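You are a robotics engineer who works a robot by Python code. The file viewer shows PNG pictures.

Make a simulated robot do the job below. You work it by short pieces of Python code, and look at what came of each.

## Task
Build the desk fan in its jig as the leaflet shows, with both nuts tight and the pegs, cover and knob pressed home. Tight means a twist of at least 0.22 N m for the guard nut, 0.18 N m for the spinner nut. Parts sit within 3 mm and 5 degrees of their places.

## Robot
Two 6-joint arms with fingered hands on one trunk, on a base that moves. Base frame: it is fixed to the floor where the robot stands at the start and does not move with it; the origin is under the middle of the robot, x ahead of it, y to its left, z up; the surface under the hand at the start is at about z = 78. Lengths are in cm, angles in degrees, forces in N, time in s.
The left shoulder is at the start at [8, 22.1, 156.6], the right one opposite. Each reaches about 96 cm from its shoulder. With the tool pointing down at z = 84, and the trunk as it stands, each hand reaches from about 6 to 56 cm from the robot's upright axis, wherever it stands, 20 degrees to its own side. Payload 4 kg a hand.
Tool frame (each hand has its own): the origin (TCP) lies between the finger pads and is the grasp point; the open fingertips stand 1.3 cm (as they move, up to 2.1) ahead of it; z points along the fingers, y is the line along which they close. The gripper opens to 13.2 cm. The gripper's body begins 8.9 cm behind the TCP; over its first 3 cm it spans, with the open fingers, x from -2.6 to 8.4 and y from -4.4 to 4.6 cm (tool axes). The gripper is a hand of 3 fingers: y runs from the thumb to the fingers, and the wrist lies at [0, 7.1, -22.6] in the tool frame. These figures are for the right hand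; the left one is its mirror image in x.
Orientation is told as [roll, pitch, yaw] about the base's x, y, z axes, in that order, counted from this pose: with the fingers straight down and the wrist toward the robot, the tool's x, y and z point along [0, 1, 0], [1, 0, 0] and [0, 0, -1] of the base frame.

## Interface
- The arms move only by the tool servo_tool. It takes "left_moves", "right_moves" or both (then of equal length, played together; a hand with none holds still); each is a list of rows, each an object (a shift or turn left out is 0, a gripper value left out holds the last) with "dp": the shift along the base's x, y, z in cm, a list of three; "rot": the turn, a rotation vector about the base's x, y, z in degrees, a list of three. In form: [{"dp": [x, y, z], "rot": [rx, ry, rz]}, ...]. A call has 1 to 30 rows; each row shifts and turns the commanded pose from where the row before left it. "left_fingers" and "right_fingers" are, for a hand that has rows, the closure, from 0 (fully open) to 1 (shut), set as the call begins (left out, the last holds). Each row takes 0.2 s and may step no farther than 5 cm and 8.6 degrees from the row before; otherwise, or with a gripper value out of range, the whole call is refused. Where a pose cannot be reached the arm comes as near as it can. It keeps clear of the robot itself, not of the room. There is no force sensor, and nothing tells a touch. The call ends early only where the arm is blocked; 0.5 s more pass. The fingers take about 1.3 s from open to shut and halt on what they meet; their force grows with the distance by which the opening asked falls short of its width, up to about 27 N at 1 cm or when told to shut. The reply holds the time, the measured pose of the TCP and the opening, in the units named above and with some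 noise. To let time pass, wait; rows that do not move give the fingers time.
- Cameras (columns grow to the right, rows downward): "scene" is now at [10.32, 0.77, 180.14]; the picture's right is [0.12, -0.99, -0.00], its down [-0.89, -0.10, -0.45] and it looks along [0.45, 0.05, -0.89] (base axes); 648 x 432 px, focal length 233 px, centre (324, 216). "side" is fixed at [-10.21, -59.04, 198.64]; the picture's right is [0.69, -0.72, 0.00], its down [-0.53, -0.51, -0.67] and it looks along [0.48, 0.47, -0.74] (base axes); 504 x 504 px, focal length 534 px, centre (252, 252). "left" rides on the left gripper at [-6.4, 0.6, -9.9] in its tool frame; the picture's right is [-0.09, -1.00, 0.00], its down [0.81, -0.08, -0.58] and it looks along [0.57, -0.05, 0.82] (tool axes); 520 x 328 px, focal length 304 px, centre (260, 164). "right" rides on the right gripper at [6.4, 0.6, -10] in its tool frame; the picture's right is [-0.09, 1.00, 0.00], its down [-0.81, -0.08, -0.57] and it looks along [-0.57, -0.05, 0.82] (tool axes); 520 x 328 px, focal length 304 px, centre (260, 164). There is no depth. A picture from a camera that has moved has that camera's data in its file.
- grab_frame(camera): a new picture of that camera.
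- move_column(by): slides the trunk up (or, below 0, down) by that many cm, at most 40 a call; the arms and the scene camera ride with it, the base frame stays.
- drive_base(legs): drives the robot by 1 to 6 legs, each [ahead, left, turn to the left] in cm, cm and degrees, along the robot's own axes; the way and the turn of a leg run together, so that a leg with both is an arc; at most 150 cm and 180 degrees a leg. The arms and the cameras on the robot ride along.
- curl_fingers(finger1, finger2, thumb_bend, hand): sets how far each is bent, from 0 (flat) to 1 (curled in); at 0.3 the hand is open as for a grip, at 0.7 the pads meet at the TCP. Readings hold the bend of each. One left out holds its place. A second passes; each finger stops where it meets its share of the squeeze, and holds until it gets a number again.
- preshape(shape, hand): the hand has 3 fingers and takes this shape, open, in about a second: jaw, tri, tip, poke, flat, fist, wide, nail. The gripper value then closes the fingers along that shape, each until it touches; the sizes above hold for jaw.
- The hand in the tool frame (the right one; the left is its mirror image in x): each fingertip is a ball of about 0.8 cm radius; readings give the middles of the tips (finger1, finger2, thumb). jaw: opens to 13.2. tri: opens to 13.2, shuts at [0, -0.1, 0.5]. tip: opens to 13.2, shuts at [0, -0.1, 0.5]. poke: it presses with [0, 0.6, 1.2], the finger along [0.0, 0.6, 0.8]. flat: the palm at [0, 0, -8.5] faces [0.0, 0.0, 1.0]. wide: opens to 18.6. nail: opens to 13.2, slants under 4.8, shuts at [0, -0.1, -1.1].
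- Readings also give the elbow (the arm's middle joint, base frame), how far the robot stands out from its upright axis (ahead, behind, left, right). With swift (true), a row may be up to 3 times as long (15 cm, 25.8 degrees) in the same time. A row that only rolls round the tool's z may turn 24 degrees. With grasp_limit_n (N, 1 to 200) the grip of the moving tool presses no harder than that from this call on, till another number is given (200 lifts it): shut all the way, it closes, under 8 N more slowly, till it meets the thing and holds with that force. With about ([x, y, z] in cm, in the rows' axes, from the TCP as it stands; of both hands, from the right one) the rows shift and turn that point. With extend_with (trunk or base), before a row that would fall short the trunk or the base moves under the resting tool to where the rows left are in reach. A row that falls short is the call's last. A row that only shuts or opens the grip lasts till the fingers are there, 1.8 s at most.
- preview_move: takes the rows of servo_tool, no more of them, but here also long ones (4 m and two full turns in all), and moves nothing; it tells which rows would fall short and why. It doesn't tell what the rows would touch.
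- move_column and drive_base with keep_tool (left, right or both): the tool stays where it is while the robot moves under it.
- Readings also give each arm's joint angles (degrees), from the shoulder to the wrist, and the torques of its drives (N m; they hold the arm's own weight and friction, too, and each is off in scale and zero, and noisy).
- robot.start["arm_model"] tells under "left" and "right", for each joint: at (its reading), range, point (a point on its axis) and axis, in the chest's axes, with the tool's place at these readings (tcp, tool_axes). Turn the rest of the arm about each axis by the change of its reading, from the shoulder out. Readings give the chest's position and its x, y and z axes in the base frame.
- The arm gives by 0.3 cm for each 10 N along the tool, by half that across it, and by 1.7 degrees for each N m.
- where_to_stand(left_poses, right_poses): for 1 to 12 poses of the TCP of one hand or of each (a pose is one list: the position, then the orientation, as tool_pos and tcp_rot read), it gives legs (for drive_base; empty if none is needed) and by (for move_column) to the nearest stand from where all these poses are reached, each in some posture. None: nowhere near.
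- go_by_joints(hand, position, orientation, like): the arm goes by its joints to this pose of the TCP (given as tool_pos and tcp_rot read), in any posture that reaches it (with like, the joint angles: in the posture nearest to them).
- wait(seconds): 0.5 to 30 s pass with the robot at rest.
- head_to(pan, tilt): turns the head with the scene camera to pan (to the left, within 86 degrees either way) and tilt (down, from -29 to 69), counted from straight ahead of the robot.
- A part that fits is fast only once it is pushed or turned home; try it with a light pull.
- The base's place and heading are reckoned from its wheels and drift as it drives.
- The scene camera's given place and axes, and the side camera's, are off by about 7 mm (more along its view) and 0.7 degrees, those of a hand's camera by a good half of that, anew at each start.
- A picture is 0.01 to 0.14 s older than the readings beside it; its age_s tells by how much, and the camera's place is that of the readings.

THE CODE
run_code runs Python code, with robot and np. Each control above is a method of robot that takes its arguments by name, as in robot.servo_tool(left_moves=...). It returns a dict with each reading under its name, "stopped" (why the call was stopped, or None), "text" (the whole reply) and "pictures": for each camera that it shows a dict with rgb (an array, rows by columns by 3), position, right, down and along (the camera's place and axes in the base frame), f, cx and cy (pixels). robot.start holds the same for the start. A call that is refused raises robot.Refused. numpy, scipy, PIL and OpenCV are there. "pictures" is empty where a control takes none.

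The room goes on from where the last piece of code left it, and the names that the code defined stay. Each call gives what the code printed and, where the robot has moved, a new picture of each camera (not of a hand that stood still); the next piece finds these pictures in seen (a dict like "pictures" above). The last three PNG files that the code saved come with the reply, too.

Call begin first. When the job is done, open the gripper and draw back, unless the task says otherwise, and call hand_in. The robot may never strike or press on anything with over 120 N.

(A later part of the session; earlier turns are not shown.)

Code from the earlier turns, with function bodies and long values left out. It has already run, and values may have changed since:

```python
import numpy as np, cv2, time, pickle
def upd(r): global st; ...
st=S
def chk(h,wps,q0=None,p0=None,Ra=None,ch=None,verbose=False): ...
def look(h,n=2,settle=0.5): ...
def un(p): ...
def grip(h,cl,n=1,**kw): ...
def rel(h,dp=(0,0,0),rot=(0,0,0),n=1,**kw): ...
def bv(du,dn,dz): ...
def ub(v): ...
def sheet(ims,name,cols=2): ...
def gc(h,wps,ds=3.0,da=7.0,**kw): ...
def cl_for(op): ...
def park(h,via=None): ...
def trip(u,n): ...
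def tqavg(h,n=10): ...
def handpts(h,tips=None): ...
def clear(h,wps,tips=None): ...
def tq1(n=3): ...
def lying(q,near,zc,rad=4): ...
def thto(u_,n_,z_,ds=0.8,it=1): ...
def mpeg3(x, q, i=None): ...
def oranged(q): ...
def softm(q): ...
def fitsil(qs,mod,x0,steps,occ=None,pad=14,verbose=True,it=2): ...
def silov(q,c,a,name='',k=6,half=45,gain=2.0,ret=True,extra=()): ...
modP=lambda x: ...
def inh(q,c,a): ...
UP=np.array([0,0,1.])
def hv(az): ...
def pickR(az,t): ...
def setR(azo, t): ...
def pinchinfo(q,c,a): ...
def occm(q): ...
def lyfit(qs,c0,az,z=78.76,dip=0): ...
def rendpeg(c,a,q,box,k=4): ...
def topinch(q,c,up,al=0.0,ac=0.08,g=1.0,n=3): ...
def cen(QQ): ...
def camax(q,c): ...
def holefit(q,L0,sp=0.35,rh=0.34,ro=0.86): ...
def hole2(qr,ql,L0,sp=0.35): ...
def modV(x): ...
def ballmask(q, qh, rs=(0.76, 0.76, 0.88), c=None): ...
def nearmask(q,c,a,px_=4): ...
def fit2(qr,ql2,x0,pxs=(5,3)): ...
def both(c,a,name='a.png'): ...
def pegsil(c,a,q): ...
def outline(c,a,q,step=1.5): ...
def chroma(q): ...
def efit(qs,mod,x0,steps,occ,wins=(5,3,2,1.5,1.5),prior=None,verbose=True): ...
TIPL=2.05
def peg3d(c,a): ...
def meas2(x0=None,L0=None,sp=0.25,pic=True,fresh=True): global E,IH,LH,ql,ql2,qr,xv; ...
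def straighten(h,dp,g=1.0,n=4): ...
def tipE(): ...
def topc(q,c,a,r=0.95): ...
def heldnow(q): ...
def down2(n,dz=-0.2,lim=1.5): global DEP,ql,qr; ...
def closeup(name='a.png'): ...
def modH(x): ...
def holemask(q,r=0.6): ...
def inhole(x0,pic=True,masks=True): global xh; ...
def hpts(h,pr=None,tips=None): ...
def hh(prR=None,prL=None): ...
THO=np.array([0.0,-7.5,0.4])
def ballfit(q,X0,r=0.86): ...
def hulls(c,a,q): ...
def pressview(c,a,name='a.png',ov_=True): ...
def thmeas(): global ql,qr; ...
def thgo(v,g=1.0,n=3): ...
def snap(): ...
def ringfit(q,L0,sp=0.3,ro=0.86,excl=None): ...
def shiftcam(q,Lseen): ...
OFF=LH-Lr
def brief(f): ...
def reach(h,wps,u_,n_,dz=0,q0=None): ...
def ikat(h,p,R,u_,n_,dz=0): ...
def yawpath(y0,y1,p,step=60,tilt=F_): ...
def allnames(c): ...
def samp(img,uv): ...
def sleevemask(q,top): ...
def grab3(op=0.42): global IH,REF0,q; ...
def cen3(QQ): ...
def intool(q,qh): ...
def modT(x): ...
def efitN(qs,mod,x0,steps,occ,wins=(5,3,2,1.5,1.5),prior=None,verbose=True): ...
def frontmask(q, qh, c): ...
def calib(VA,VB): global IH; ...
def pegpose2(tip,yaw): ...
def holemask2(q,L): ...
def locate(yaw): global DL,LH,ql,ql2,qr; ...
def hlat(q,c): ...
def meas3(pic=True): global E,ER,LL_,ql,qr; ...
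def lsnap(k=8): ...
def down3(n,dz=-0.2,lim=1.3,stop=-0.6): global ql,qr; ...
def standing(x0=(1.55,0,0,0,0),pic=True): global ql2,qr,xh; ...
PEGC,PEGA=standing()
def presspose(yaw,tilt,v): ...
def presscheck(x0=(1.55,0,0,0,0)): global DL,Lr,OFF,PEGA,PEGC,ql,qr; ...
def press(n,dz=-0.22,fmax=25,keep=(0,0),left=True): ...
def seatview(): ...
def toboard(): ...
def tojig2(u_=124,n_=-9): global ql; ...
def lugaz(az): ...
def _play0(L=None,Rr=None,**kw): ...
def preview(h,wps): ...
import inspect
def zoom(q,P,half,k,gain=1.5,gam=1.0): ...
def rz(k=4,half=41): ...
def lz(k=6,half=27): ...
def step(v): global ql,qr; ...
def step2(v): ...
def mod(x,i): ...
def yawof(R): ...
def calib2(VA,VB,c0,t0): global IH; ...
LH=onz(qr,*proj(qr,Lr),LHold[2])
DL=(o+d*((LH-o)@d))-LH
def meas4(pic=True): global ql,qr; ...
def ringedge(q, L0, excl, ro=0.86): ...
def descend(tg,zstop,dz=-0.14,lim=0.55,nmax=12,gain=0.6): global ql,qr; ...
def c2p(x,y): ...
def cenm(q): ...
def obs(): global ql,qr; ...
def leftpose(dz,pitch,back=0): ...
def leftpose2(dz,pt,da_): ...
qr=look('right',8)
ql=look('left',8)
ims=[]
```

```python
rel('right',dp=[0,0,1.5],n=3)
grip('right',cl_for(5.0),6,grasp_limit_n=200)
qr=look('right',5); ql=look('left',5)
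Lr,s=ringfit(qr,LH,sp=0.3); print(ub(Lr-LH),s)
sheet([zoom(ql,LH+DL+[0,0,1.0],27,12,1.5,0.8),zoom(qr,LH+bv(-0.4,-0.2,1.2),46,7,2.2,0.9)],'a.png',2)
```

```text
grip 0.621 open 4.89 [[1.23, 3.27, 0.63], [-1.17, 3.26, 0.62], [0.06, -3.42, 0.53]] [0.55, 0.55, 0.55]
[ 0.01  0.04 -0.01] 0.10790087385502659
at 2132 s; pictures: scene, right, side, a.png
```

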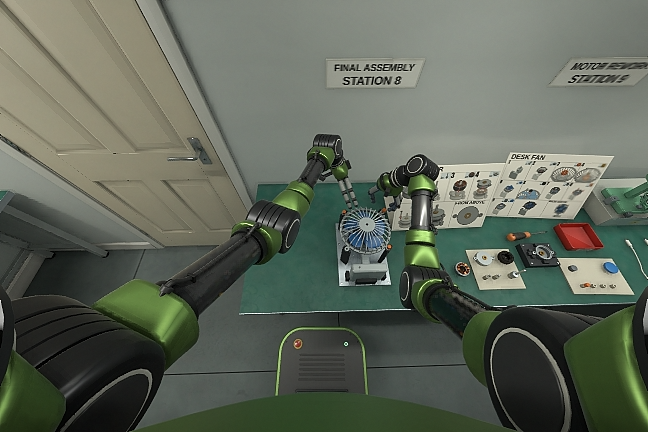

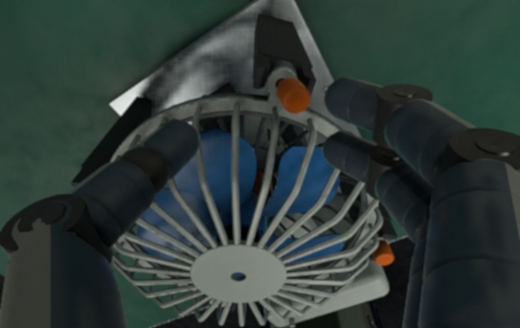

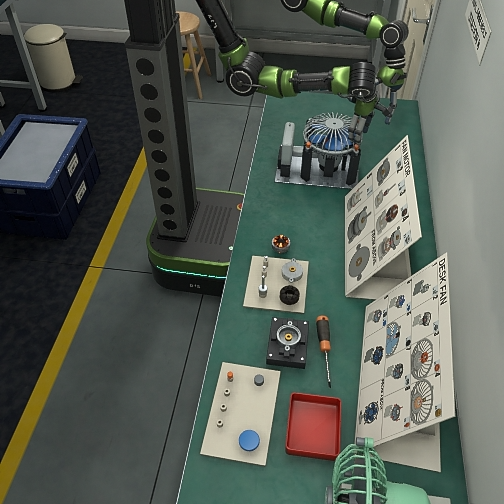

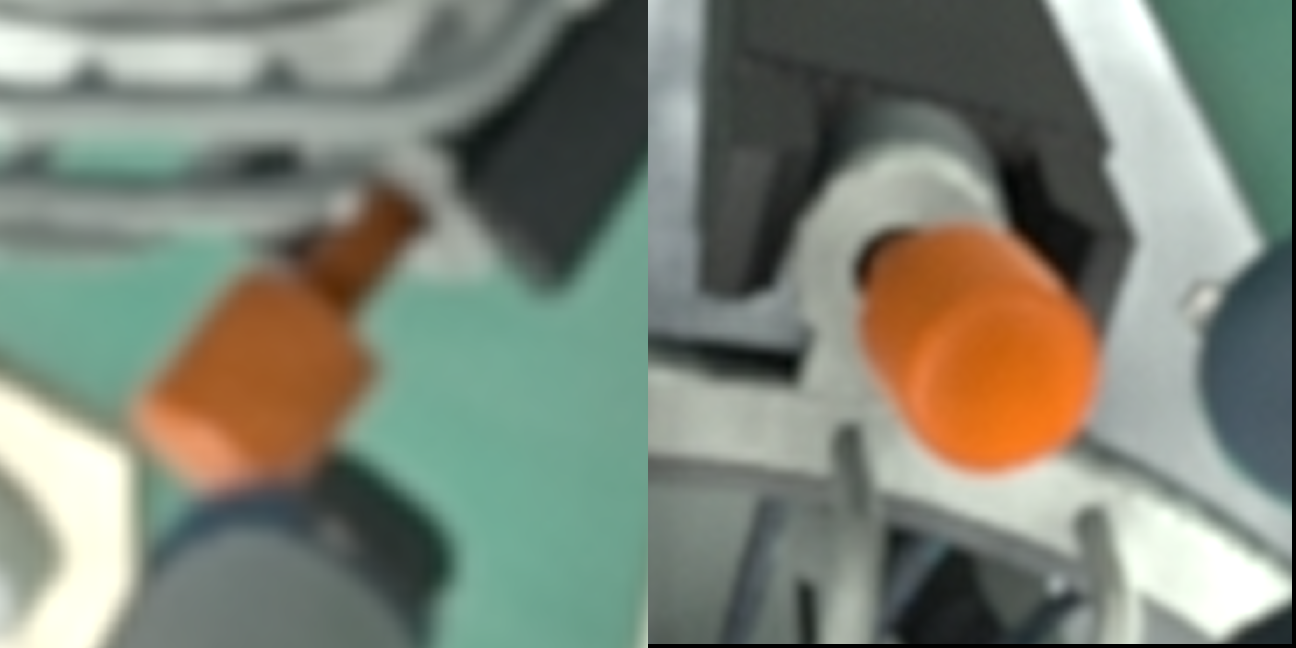

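```python
Ll,s2=ringfit(ql,LH+DL,sp=0.24); print('left ring',ub(Ll-LH-DL),s2)
DL=Ll-LH
a0=-(UP+hv(205)*0.2)
c,a=standing(x0=(1.7,a0[0],a0[1],0,0))
print('THO',THO)
Hr=handpts('right',[[1.2,7.4,0.5],[-1.2,7.4,0.5],[0,-7.5,0.4]])
for y in (-90,-105,-120,-135,-150):
    PP=presspose(y,12,(0,0,1.75)); X=PP[0]+Hr[:,:3]@PP[1].T
    P4=presspose(y,12,(0,0,4.5))
    print(y,'fingers',[un(PP[0]+PP[1]@t) for t in np.array([[1.2,7.4,0.5],[-1.2,7.4,0.5]])],'hh',hh(PP),chk('right',[P4,PP])[:2])
```

```text
left ring [ 0.11 -0.07 -0.17] 0.04765146433100095
efit n [88, 55] mad 0.28 px
ring [ 0.01  0.04 -0.01] axis [ 0.2   0.07 -0.98] lean 12.3 tip-hole [-0.02 -0.   -0.12] top-hole [-0.58 -0.19  2.56]
THO [ 0.  -7.5  0.4]
-90 fingers [array([86.81, 51.82, 90.86]), array([86.81, 49.42, 90.86])] hh 14.5 (np.float64(0.0), np.float64(7.7))
-105 fingers [array([87.  , 48.01, 90.86]), array([87.62, 45.7 , 90.86])] hh 14.2 (np.float64(0.0), np.float64(14.9))
-120 fingers [array([88.16, 44.38, 90.86]), array([89.36, 42.31, 90.86])] hh 13.8 (np.float64(0.0), np.float64(24.3))
-135 fingers [array([90.23, 41.18, 90.86]), array([91.93, 39.48, 90.86])] hh 13.2 (np.float64(0.0), np.float64(27.2))
-150 fingers [array([93.05, 38.62, 90.86]), array([95.13, 37.42, 90.86])] hh 12.1 (np.float64(0.0), np.float64(27.9))
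at 2132 s; pictures: a.png
```

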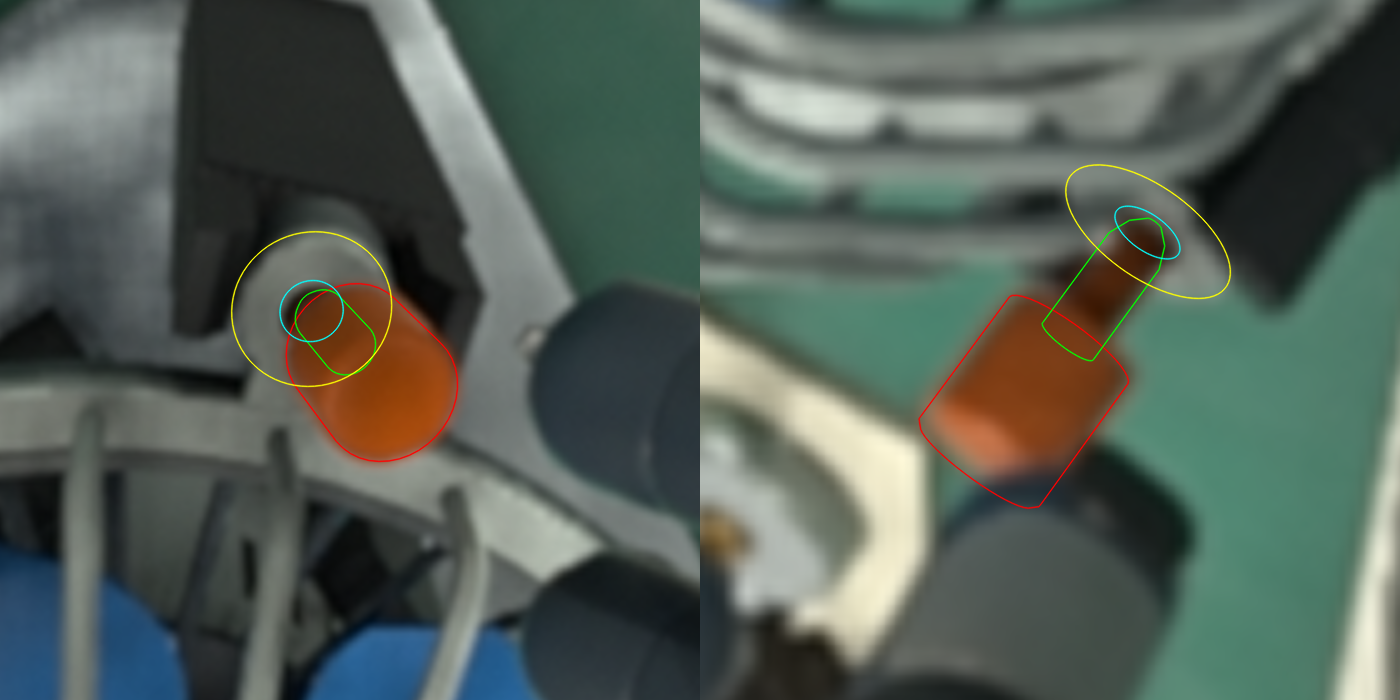

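```python
DL=DL-bv(0.11,-0.07,-0.17)
rel('right',dp=[0,0,2.5],n=3)
grip('right',0.0,6,grasp_limit_n=200)
PP=presspose(-135,12,(-0.5,-0.2,4.3)); Pu=(PP[0]+[0,0,2.0],PP[1])
print('hh',hh(PP),hh(Pu),'clear',clear('right',[Pu,PP]))
gc('right',[Pu,PP],ds=1.0,da=4)
a0=-(UP+hv(200)*0.2)
presscheck(x0=(1.85,a0[0],a0[1],0,0))
```

```text
grip 0.0 open 13.06 [[1.13, 7.4, 0.49], [-1.16, 7.45, 0.47], [0.02, -7.52, 0.37]] [0.3, 0.3, 0.3]
hh 12.2 11.6 clear 0.4
efit n [99, 69] mad 0.32 px
OFF [ 0.06 -0.03  0.  ] axis [ 0.18  0.06 -0.98] lean 11.0 tip-hole [ 0.01  0.01 -0.22] top-hole [-0.49 -0.16  2.48] thumb [-0.45 -0.12  4.27]
at 2139 s; pictures: scene, right, side, a.png
```

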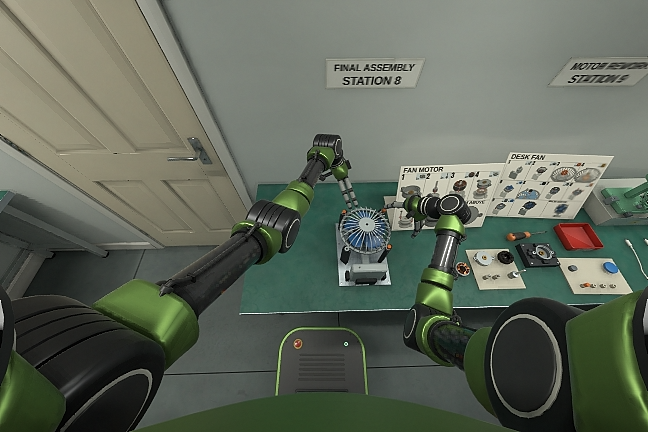

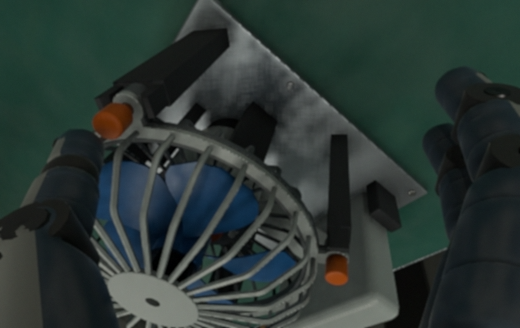

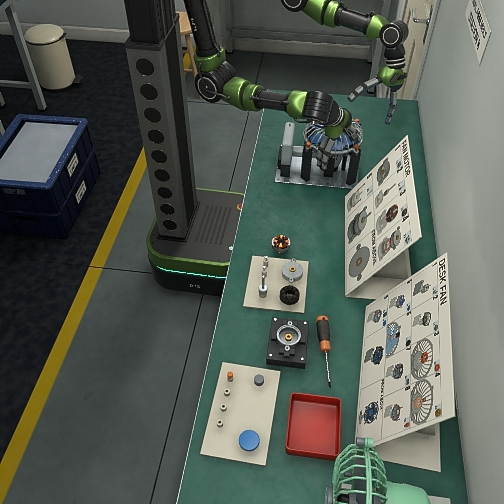

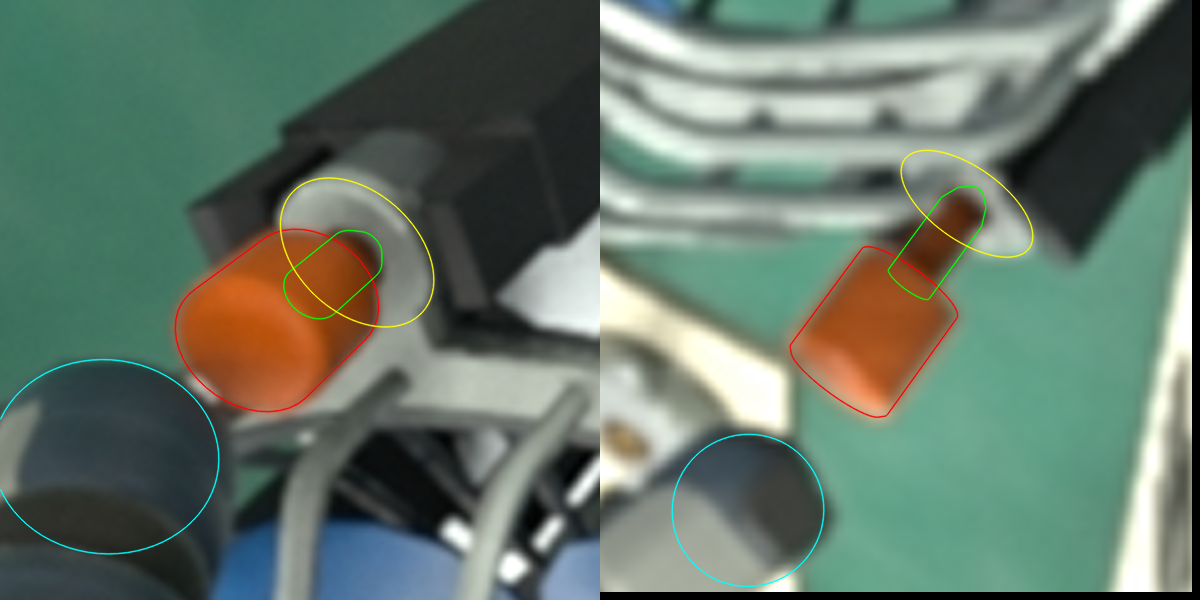

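```python
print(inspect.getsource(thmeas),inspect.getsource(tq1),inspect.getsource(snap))
def pegnow(x0):
    global qr,ql
    qr=look('right',2); ql=look('left',3)
    q1=shiftcam(qr,LH-OFF); ql_=dict(ql); ql_['position']=np.asarray(ql['position'])-DL
    x=efitN([q1,ql_],lambda x,i:modH(x),x0,[0.1,0.06,0.06,0.05,0.05],[frontmask(q1,q1,LH+[0,0,1.5])&holemask(q1,0.42),frontmask(ql_,q1,LH+[0,0,1.5])&holemask2(ql_,LH)],wins=(4,2.5,2,1.5),prior=[0,0,0,10,10],verbose=False)
    c,a=modH(x); t=q1['tp']+q1['tR']@q1['tips'][2]-LH
    print('lean %.1f'%np.degrees(np.arccos(-a[2])),'tip',ub(c+TIPL*a-LH),'top',ub(c-0.7*a-LH),'thumb',ub(t))
    ims.append(np.concatenate([np.asarray(silov(q1,c,a,half=55,k=3,gain=1.8)),np.asarray(silov(ql_,c,a,half=33,k=5,gain=1.5))[:330,:330]],0))
    return np.r_[x[:3],0,0],t
Ll,s2=ringfit(ql,LH+DL,sp=0.24); DL=Ll-LH; print(ub(DL),s2)
ims=[]; xs=np.r_[2.0,PEGA[:2]/-PEGA[2],0,0]
xs,t=pegnow(xs)
rel('right',dp=bv(-0.55,-0.18,3.55)-t,n=4); xs,t=pegnow(xs)
t0=tqavg('right',4)
for i in range(2):
    d=(bv(-0.55,-0.18,0)-t)*0.5; d[2]=-0.15
    rel('right',dp=d,n=3); print('F',tq1(3)[:3]); xs,t=pegnow(xs)
sheet(ims,'a.png',4)
```

```text
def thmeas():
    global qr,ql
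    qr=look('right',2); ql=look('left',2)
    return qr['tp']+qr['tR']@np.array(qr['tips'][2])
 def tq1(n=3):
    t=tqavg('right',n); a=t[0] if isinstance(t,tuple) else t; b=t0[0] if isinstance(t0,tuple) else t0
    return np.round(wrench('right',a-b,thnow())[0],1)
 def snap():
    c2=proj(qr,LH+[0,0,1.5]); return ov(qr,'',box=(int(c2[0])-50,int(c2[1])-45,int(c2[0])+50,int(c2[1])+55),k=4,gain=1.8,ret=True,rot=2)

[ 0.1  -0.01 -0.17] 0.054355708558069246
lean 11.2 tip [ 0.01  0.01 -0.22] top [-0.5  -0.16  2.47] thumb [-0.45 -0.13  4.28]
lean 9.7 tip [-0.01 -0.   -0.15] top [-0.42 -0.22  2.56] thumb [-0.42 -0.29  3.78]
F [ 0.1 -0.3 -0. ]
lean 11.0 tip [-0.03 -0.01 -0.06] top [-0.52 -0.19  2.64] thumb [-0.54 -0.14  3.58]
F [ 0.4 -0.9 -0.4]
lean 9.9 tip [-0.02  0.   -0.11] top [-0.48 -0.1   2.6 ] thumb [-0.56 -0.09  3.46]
at 2151 s; pictures: scene, right, side, a.png
```

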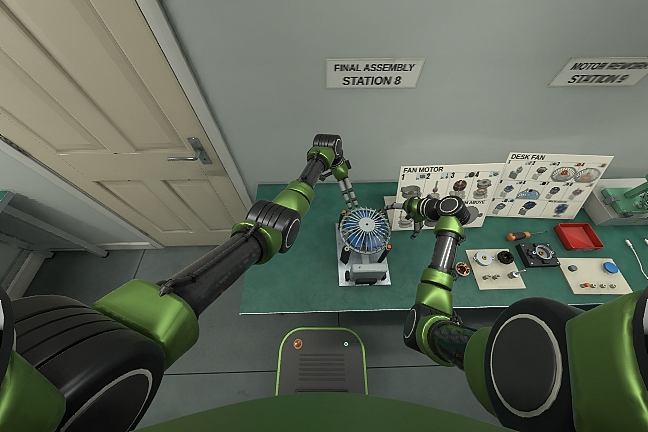

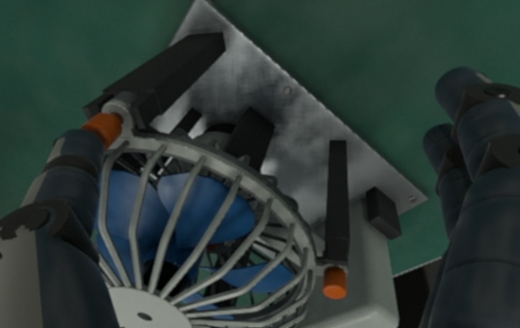

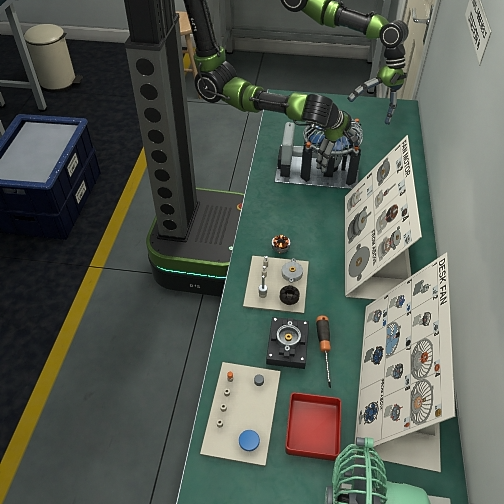

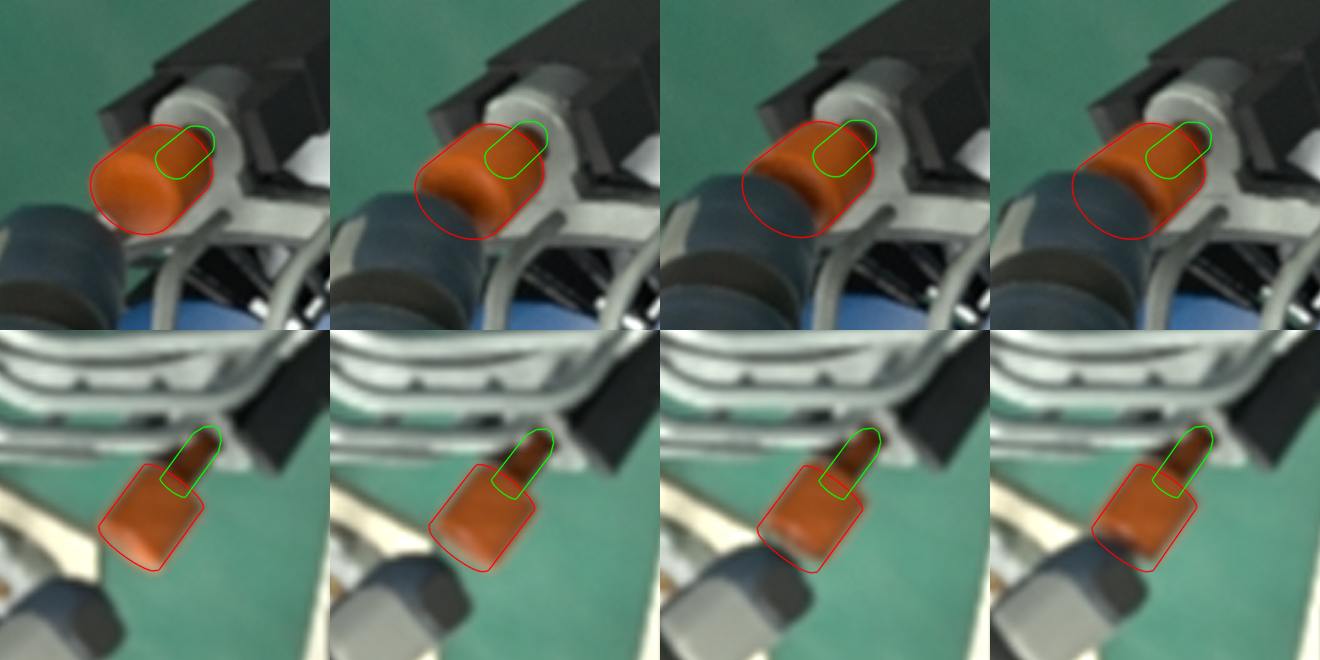

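```python
ims=[]
for i in range(2):
    d=(bv(-0.5,-0.16,0)-t)*0.5; d[2]=-0.15
    rel('right',dp=d,n=3); f=tq1(4); print('F',f[:3]); xs,t=pegnow(xs)
    if f[2]<-2.0: break
sheet(ims,'a.png',4)
```

```text
F [0.1 0.  0.1]
lean 13.1 tip [-0.02 -0.01 -0.12] top [-0.59 -0.24  2.56] thumb [-0.55 -0.17  3.25]
F [ 0.7  0.2 -1.4]
lean 6.9 tip [-0.01 -0.   -0.15] top [-0.31 -0.13  2.58] thumb [-0.45 -0.24  3.16]
at 2159 s; pictures: scene, right, side, a.png
```

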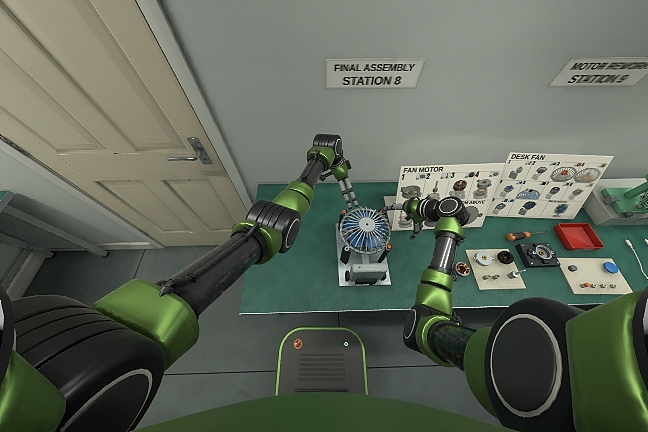

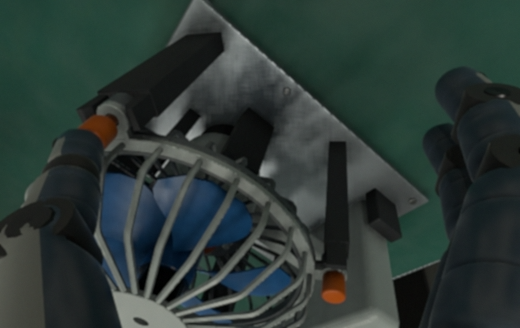

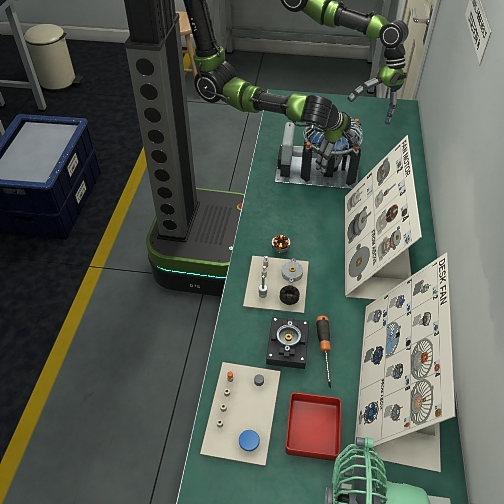

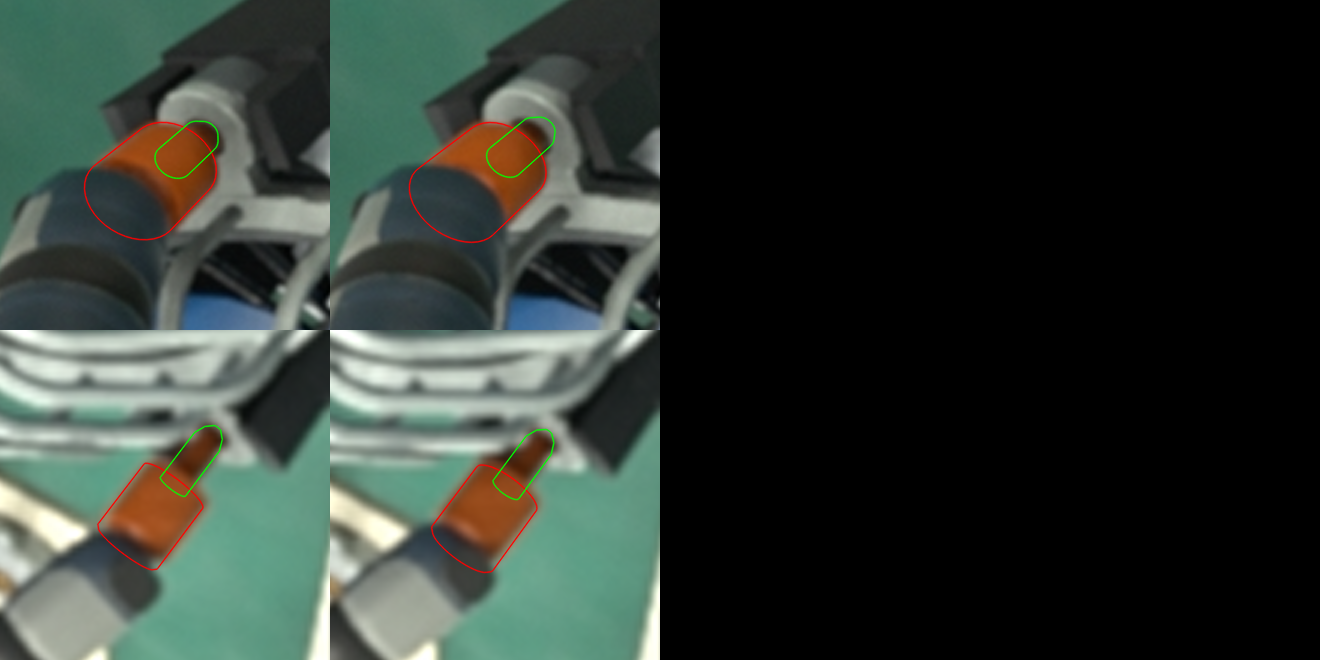

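```python
ims=[]
for i in range(2):
    rel('right',dp=bv(0.2,0.09,-0.07),n=3); f=tq1(4); print('F',f[:3]); xs,t=pegnow(xs)
sheet(ims,'a.png',4)
```

```text
F [ 0.1 -0.3 -0.4]
lean 10.8 tip [-0.02 -0.01 -0.09] top [-0.43 -0.33  2.61] thumb [-0.34 -0.25  3.  ]
F [ 0.1 -0.2 -1.2]
lean 9.9 tip [-0.05 -0.01  0.09] top [-0.5  -0.16  2.8 ] thumb [-0.17 -0.07  3.06]
at 2167 s; pictures: scene, right, side, a.png
```

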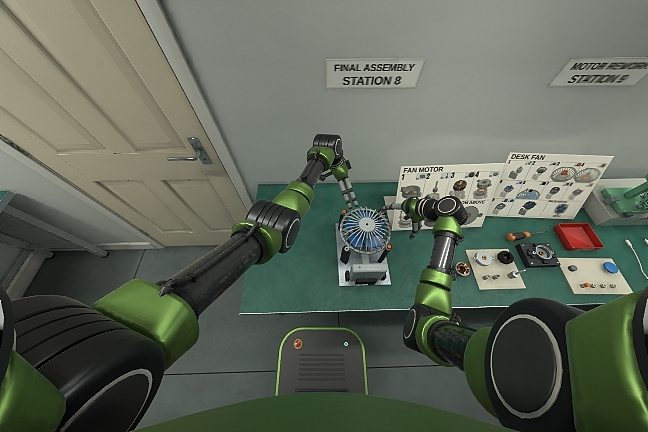

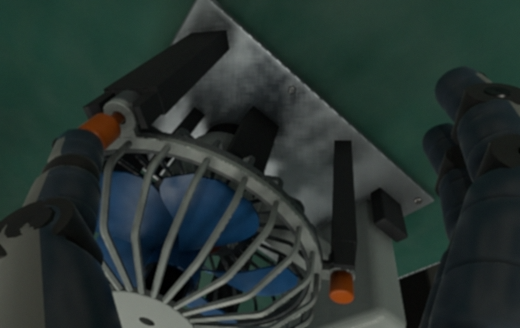

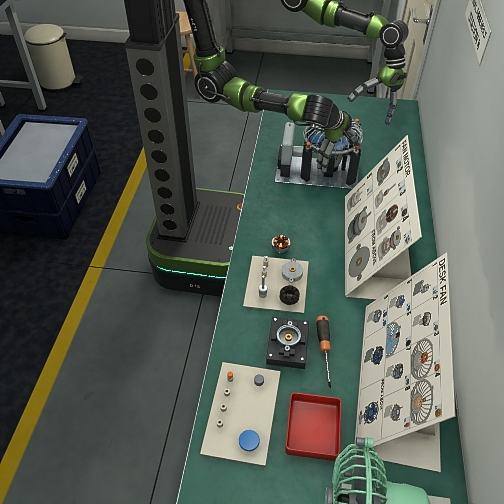

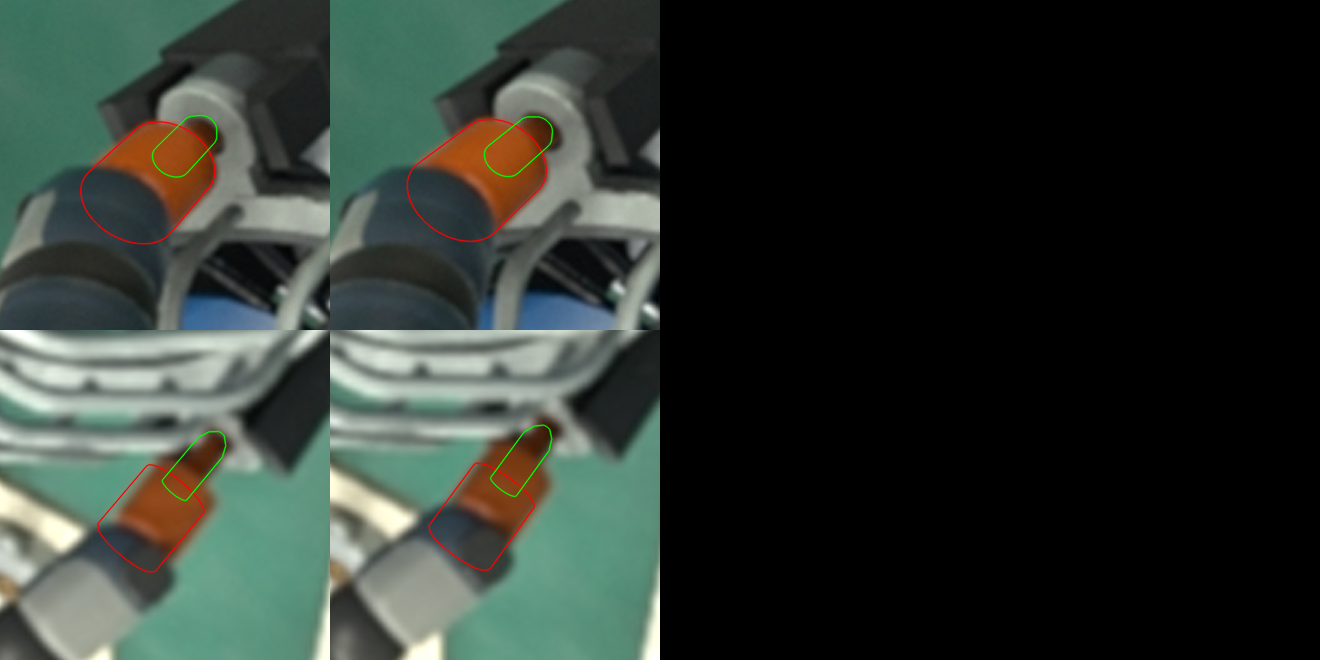

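```python
presscheck(x0=(1.7,0.0,0.0,0,0))
```

```text
efit n [60, 42] mad 0.34 px
OFF [-0.03  0.02  0.  ] axis [ 0.07 -0.01 -1.  ] lean 3.8 tip-hole [ 0.    0.   -0.25] top-hole [-0.18  0.04  2.49] thumb [-0.28 -0.02  3.09]
at 2168 s; pictures: scene, side, a.png
```

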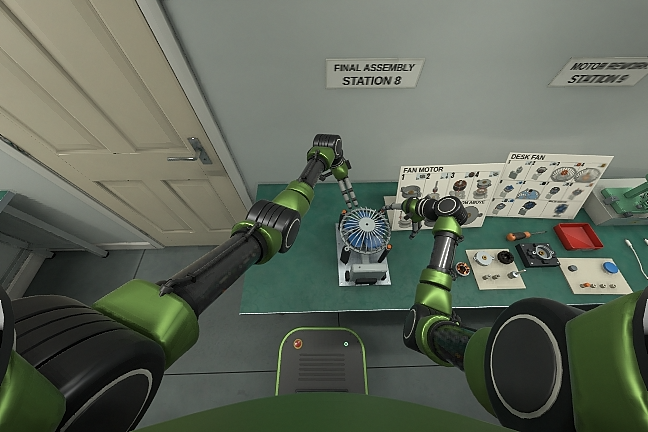

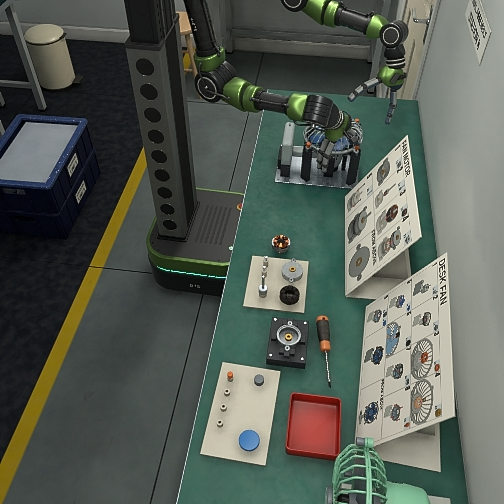

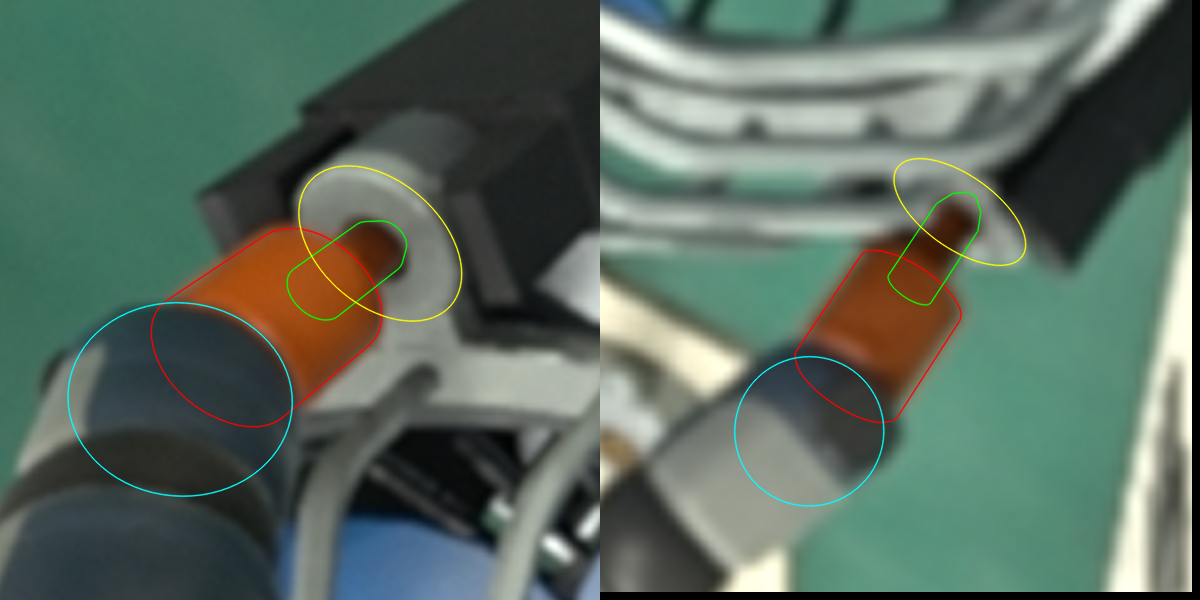

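```python
rel('right',dp=bv(0.17,-0.03,-0.05),n=3)
press(4,dz=-0.2,fmax=8,keep=(-0.08,-0.03))
```

```text
[-0.05 -0.12  2.82] F [ 0.2  0.8 -2.2] [0.06, -7.55, 0.45] cerr [ 0.08 -0.19  0.26]
[-0.04 -0.08  2.58] F [ 0.3  0.  -2.6] [0.04, -7.47, 0.46] cerr [ 0.21 -0.16  0.14]
[-0.18 -0.04  2.49] F [ 0.2 -0.5 -4.7] [0.03, -7.51, 0.42] cerr [ 0.05 -0.12  0.28]
[-0.2  -0.04  2.5 ] F [ 0.3  0.7 -5.3] [0.05, -7.47, 0.37] cerr [ 0.05 -0.08  0.39]
at 2185 s; pictures: scene, right, side, b.png
```

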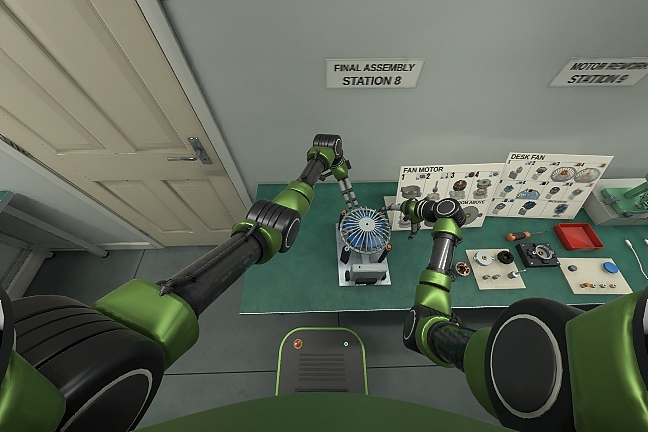

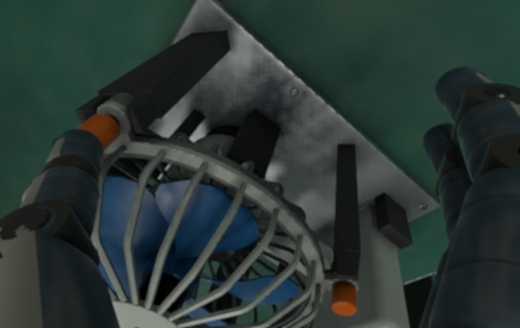

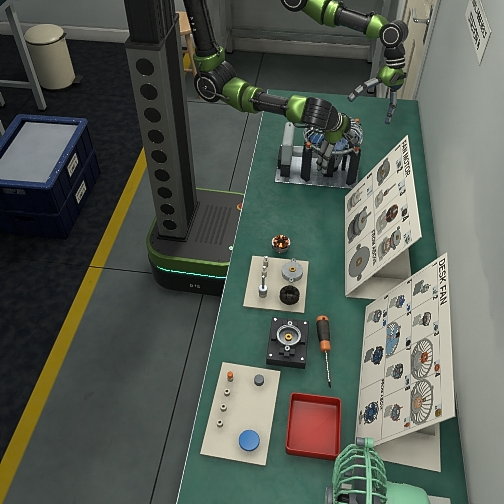

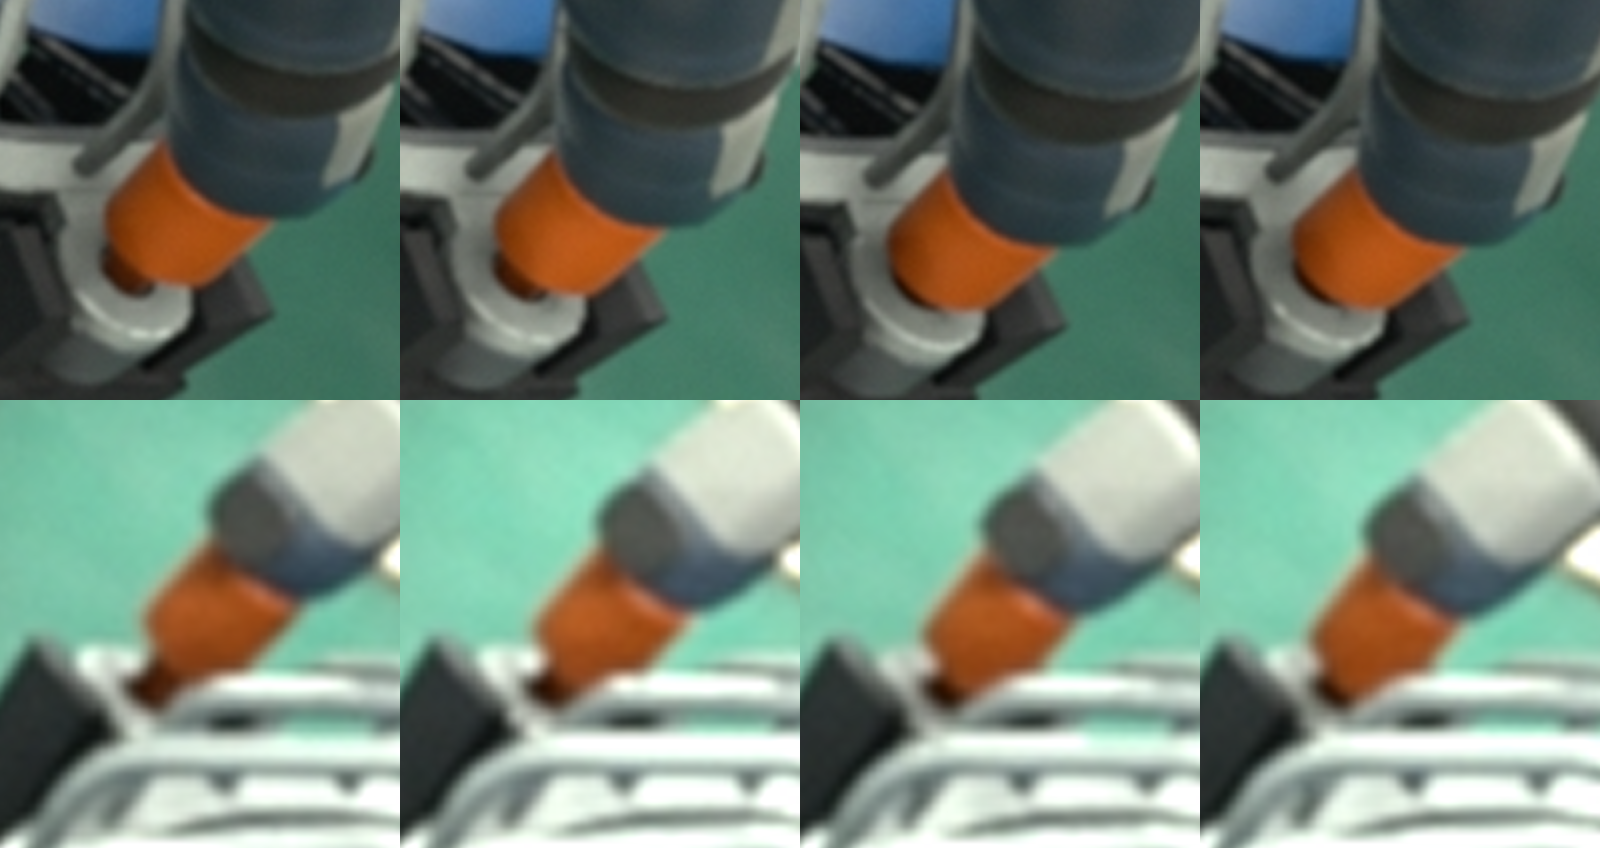

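```python
press(8,dz=-0.22,fmax=12.5,keep=(-0.1,-0.03))
```

```text
[0.01 0.08 2.33] F [ 0.2  0.6 -6.9] [0.05, -7.58, 0.37] cerr [ 0.14 -0.03  0.33]
[-0.06 -0.02  1.91] F [ 1.4 -1.  -4. ] [-0.04, -7.5, 0.32] cerr [ 0.14 -0.    0.17]
[-0.17 -0.01  1.82] F [ 0.1 -0.4 -4.9] [-0.02, -7.44, 0.37] cerr [0.13 0.16 0.39]
[ 0.04 -0.06  1.74] F [ 0.3  0.4 -7.5] [-0.06, -7.48, 0.44] cerr [0.17 0.04 0.43]
[-0.07  0.    1.76] F [-0.2 -0.2 -9.7] [0.03, -7.5, 0.39] cerr [0.2  0.1  0.65]
[-0.08 -0.04  1.72] F [ -0.8  -1.  -11.9] [-0.08, -7.52, 0.37] cerr [0.28 0.14 0.73]
[-0.13 -0.03  1.63] F [ -0.7  -0.6 -14.6] [0.03, -7.52, 0.41] cerr [ 0.21 -0.06  0.82]
at 2210 s; pictures: scene, right, side, b.png
```

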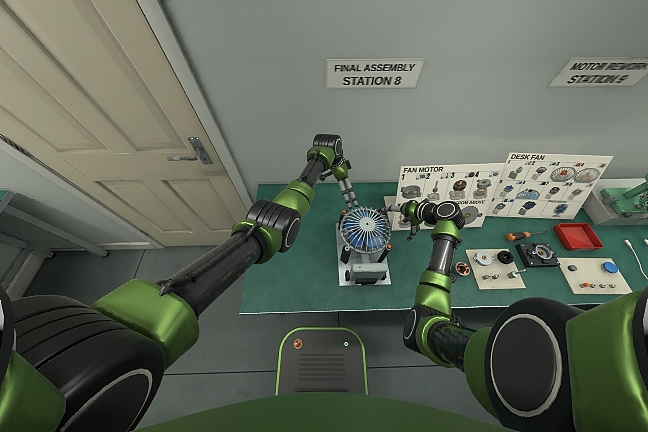

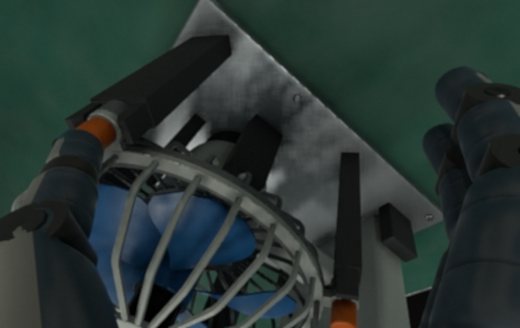

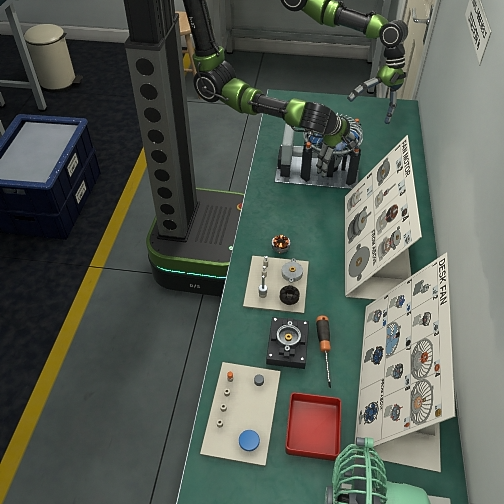

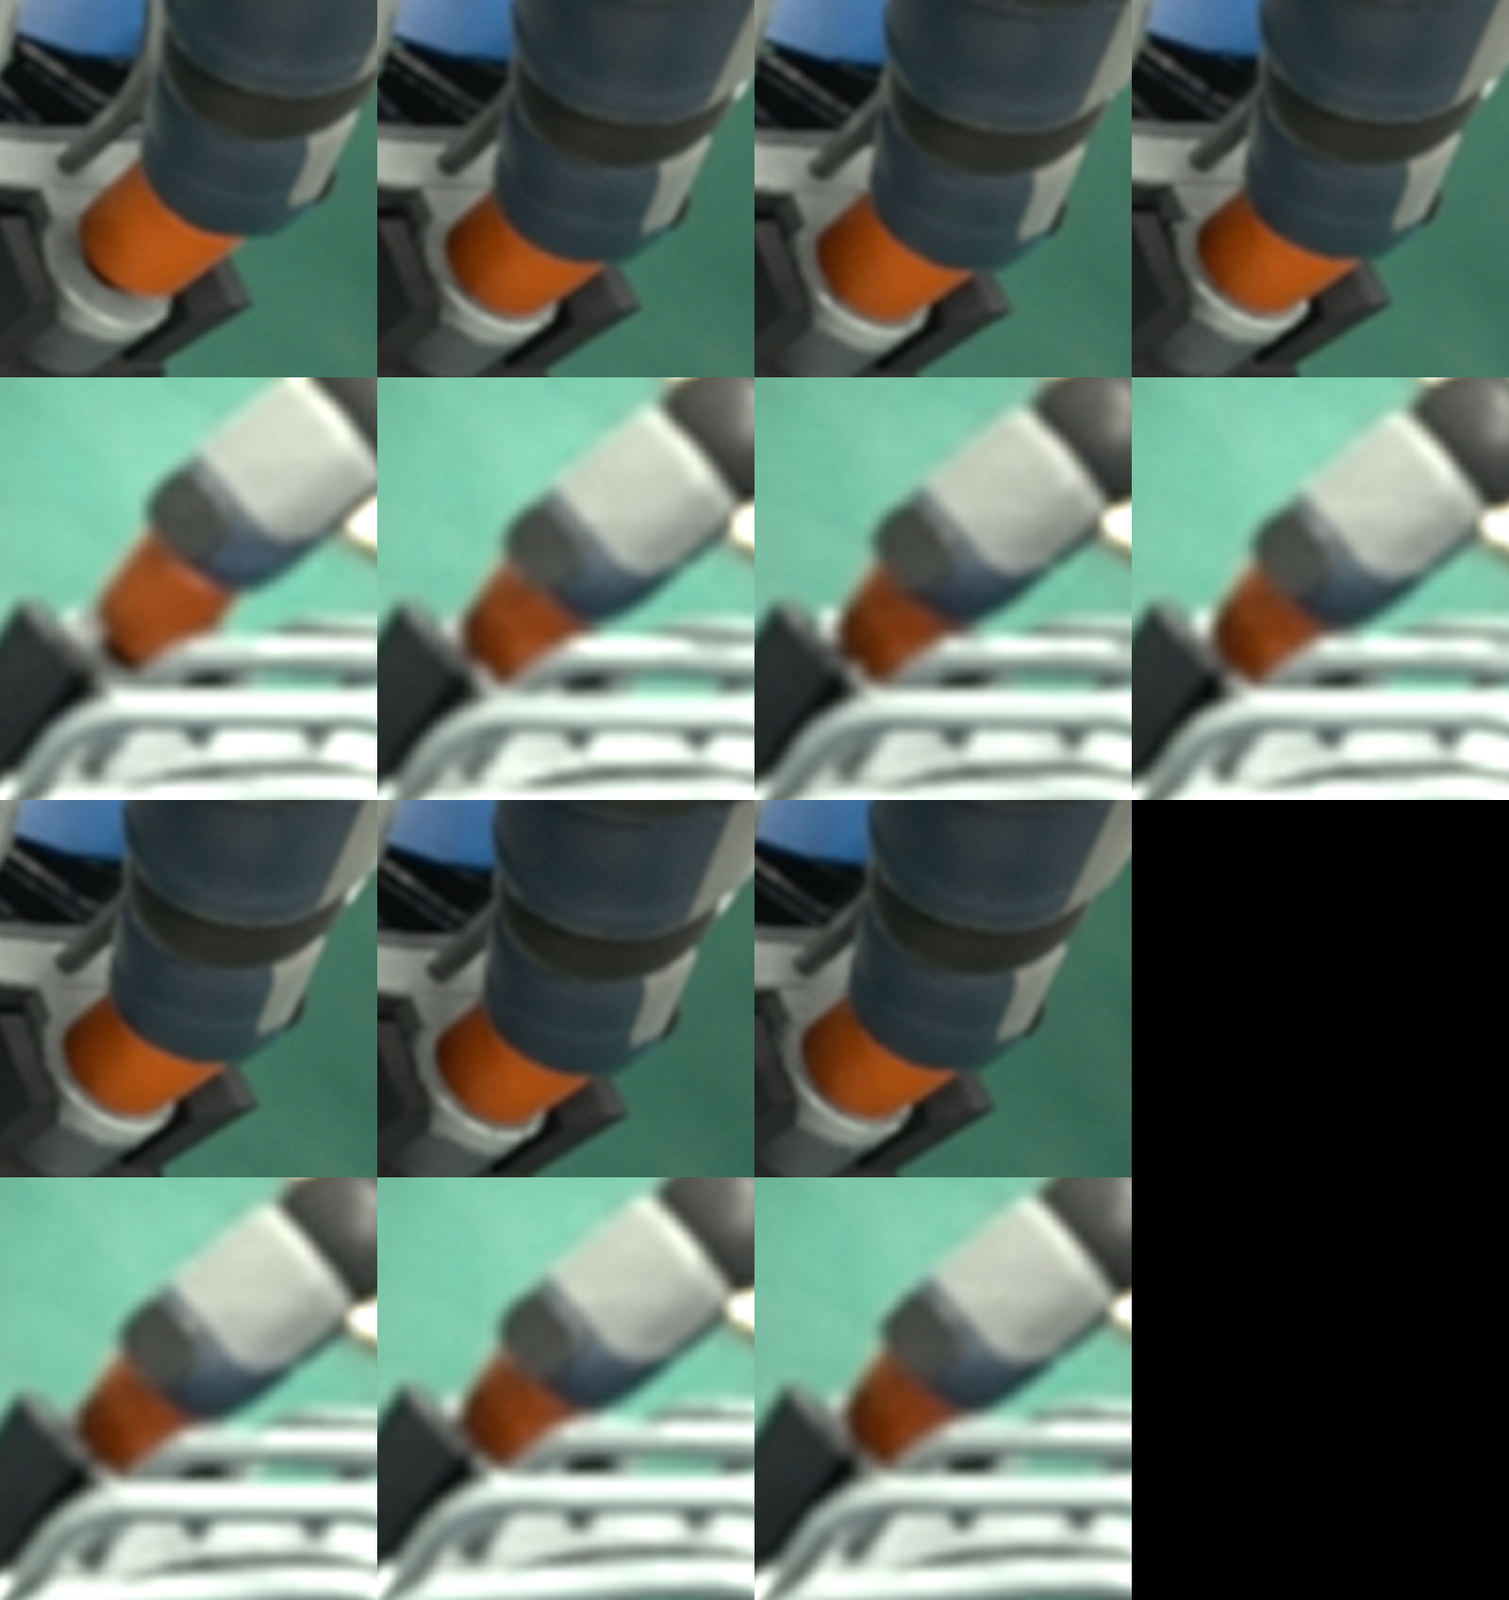

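```python
rel('right',dp=[0,0,1.0],n=4); rel('right',dp=[0,0,2.6],n=4)
qr=look('right',4); ql=look('left',4)
seatview()
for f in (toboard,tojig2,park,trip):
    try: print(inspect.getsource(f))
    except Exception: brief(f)
```

```text
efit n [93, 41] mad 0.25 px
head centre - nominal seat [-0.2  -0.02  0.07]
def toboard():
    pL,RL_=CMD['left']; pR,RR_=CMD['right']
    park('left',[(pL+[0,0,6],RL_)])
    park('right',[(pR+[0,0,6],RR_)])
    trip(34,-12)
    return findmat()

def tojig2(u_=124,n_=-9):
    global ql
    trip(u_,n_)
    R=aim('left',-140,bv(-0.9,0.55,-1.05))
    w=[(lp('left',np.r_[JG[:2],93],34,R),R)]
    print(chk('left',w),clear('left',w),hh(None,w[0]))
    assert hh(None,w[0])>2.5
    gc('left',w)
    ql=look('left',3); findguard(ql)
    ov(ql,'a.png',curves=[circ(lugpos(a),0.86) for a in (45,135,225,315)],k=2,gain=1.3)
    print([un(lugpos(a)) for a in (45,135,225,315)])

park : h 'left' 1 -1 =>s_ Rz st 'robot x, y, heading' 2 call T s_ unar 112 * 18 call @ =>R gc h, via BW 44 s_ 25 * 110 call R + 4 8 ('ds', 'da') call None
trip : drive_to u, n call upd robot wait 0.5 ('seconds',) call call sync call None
at 2213 s; pictures: scene, right, side, a.png
```

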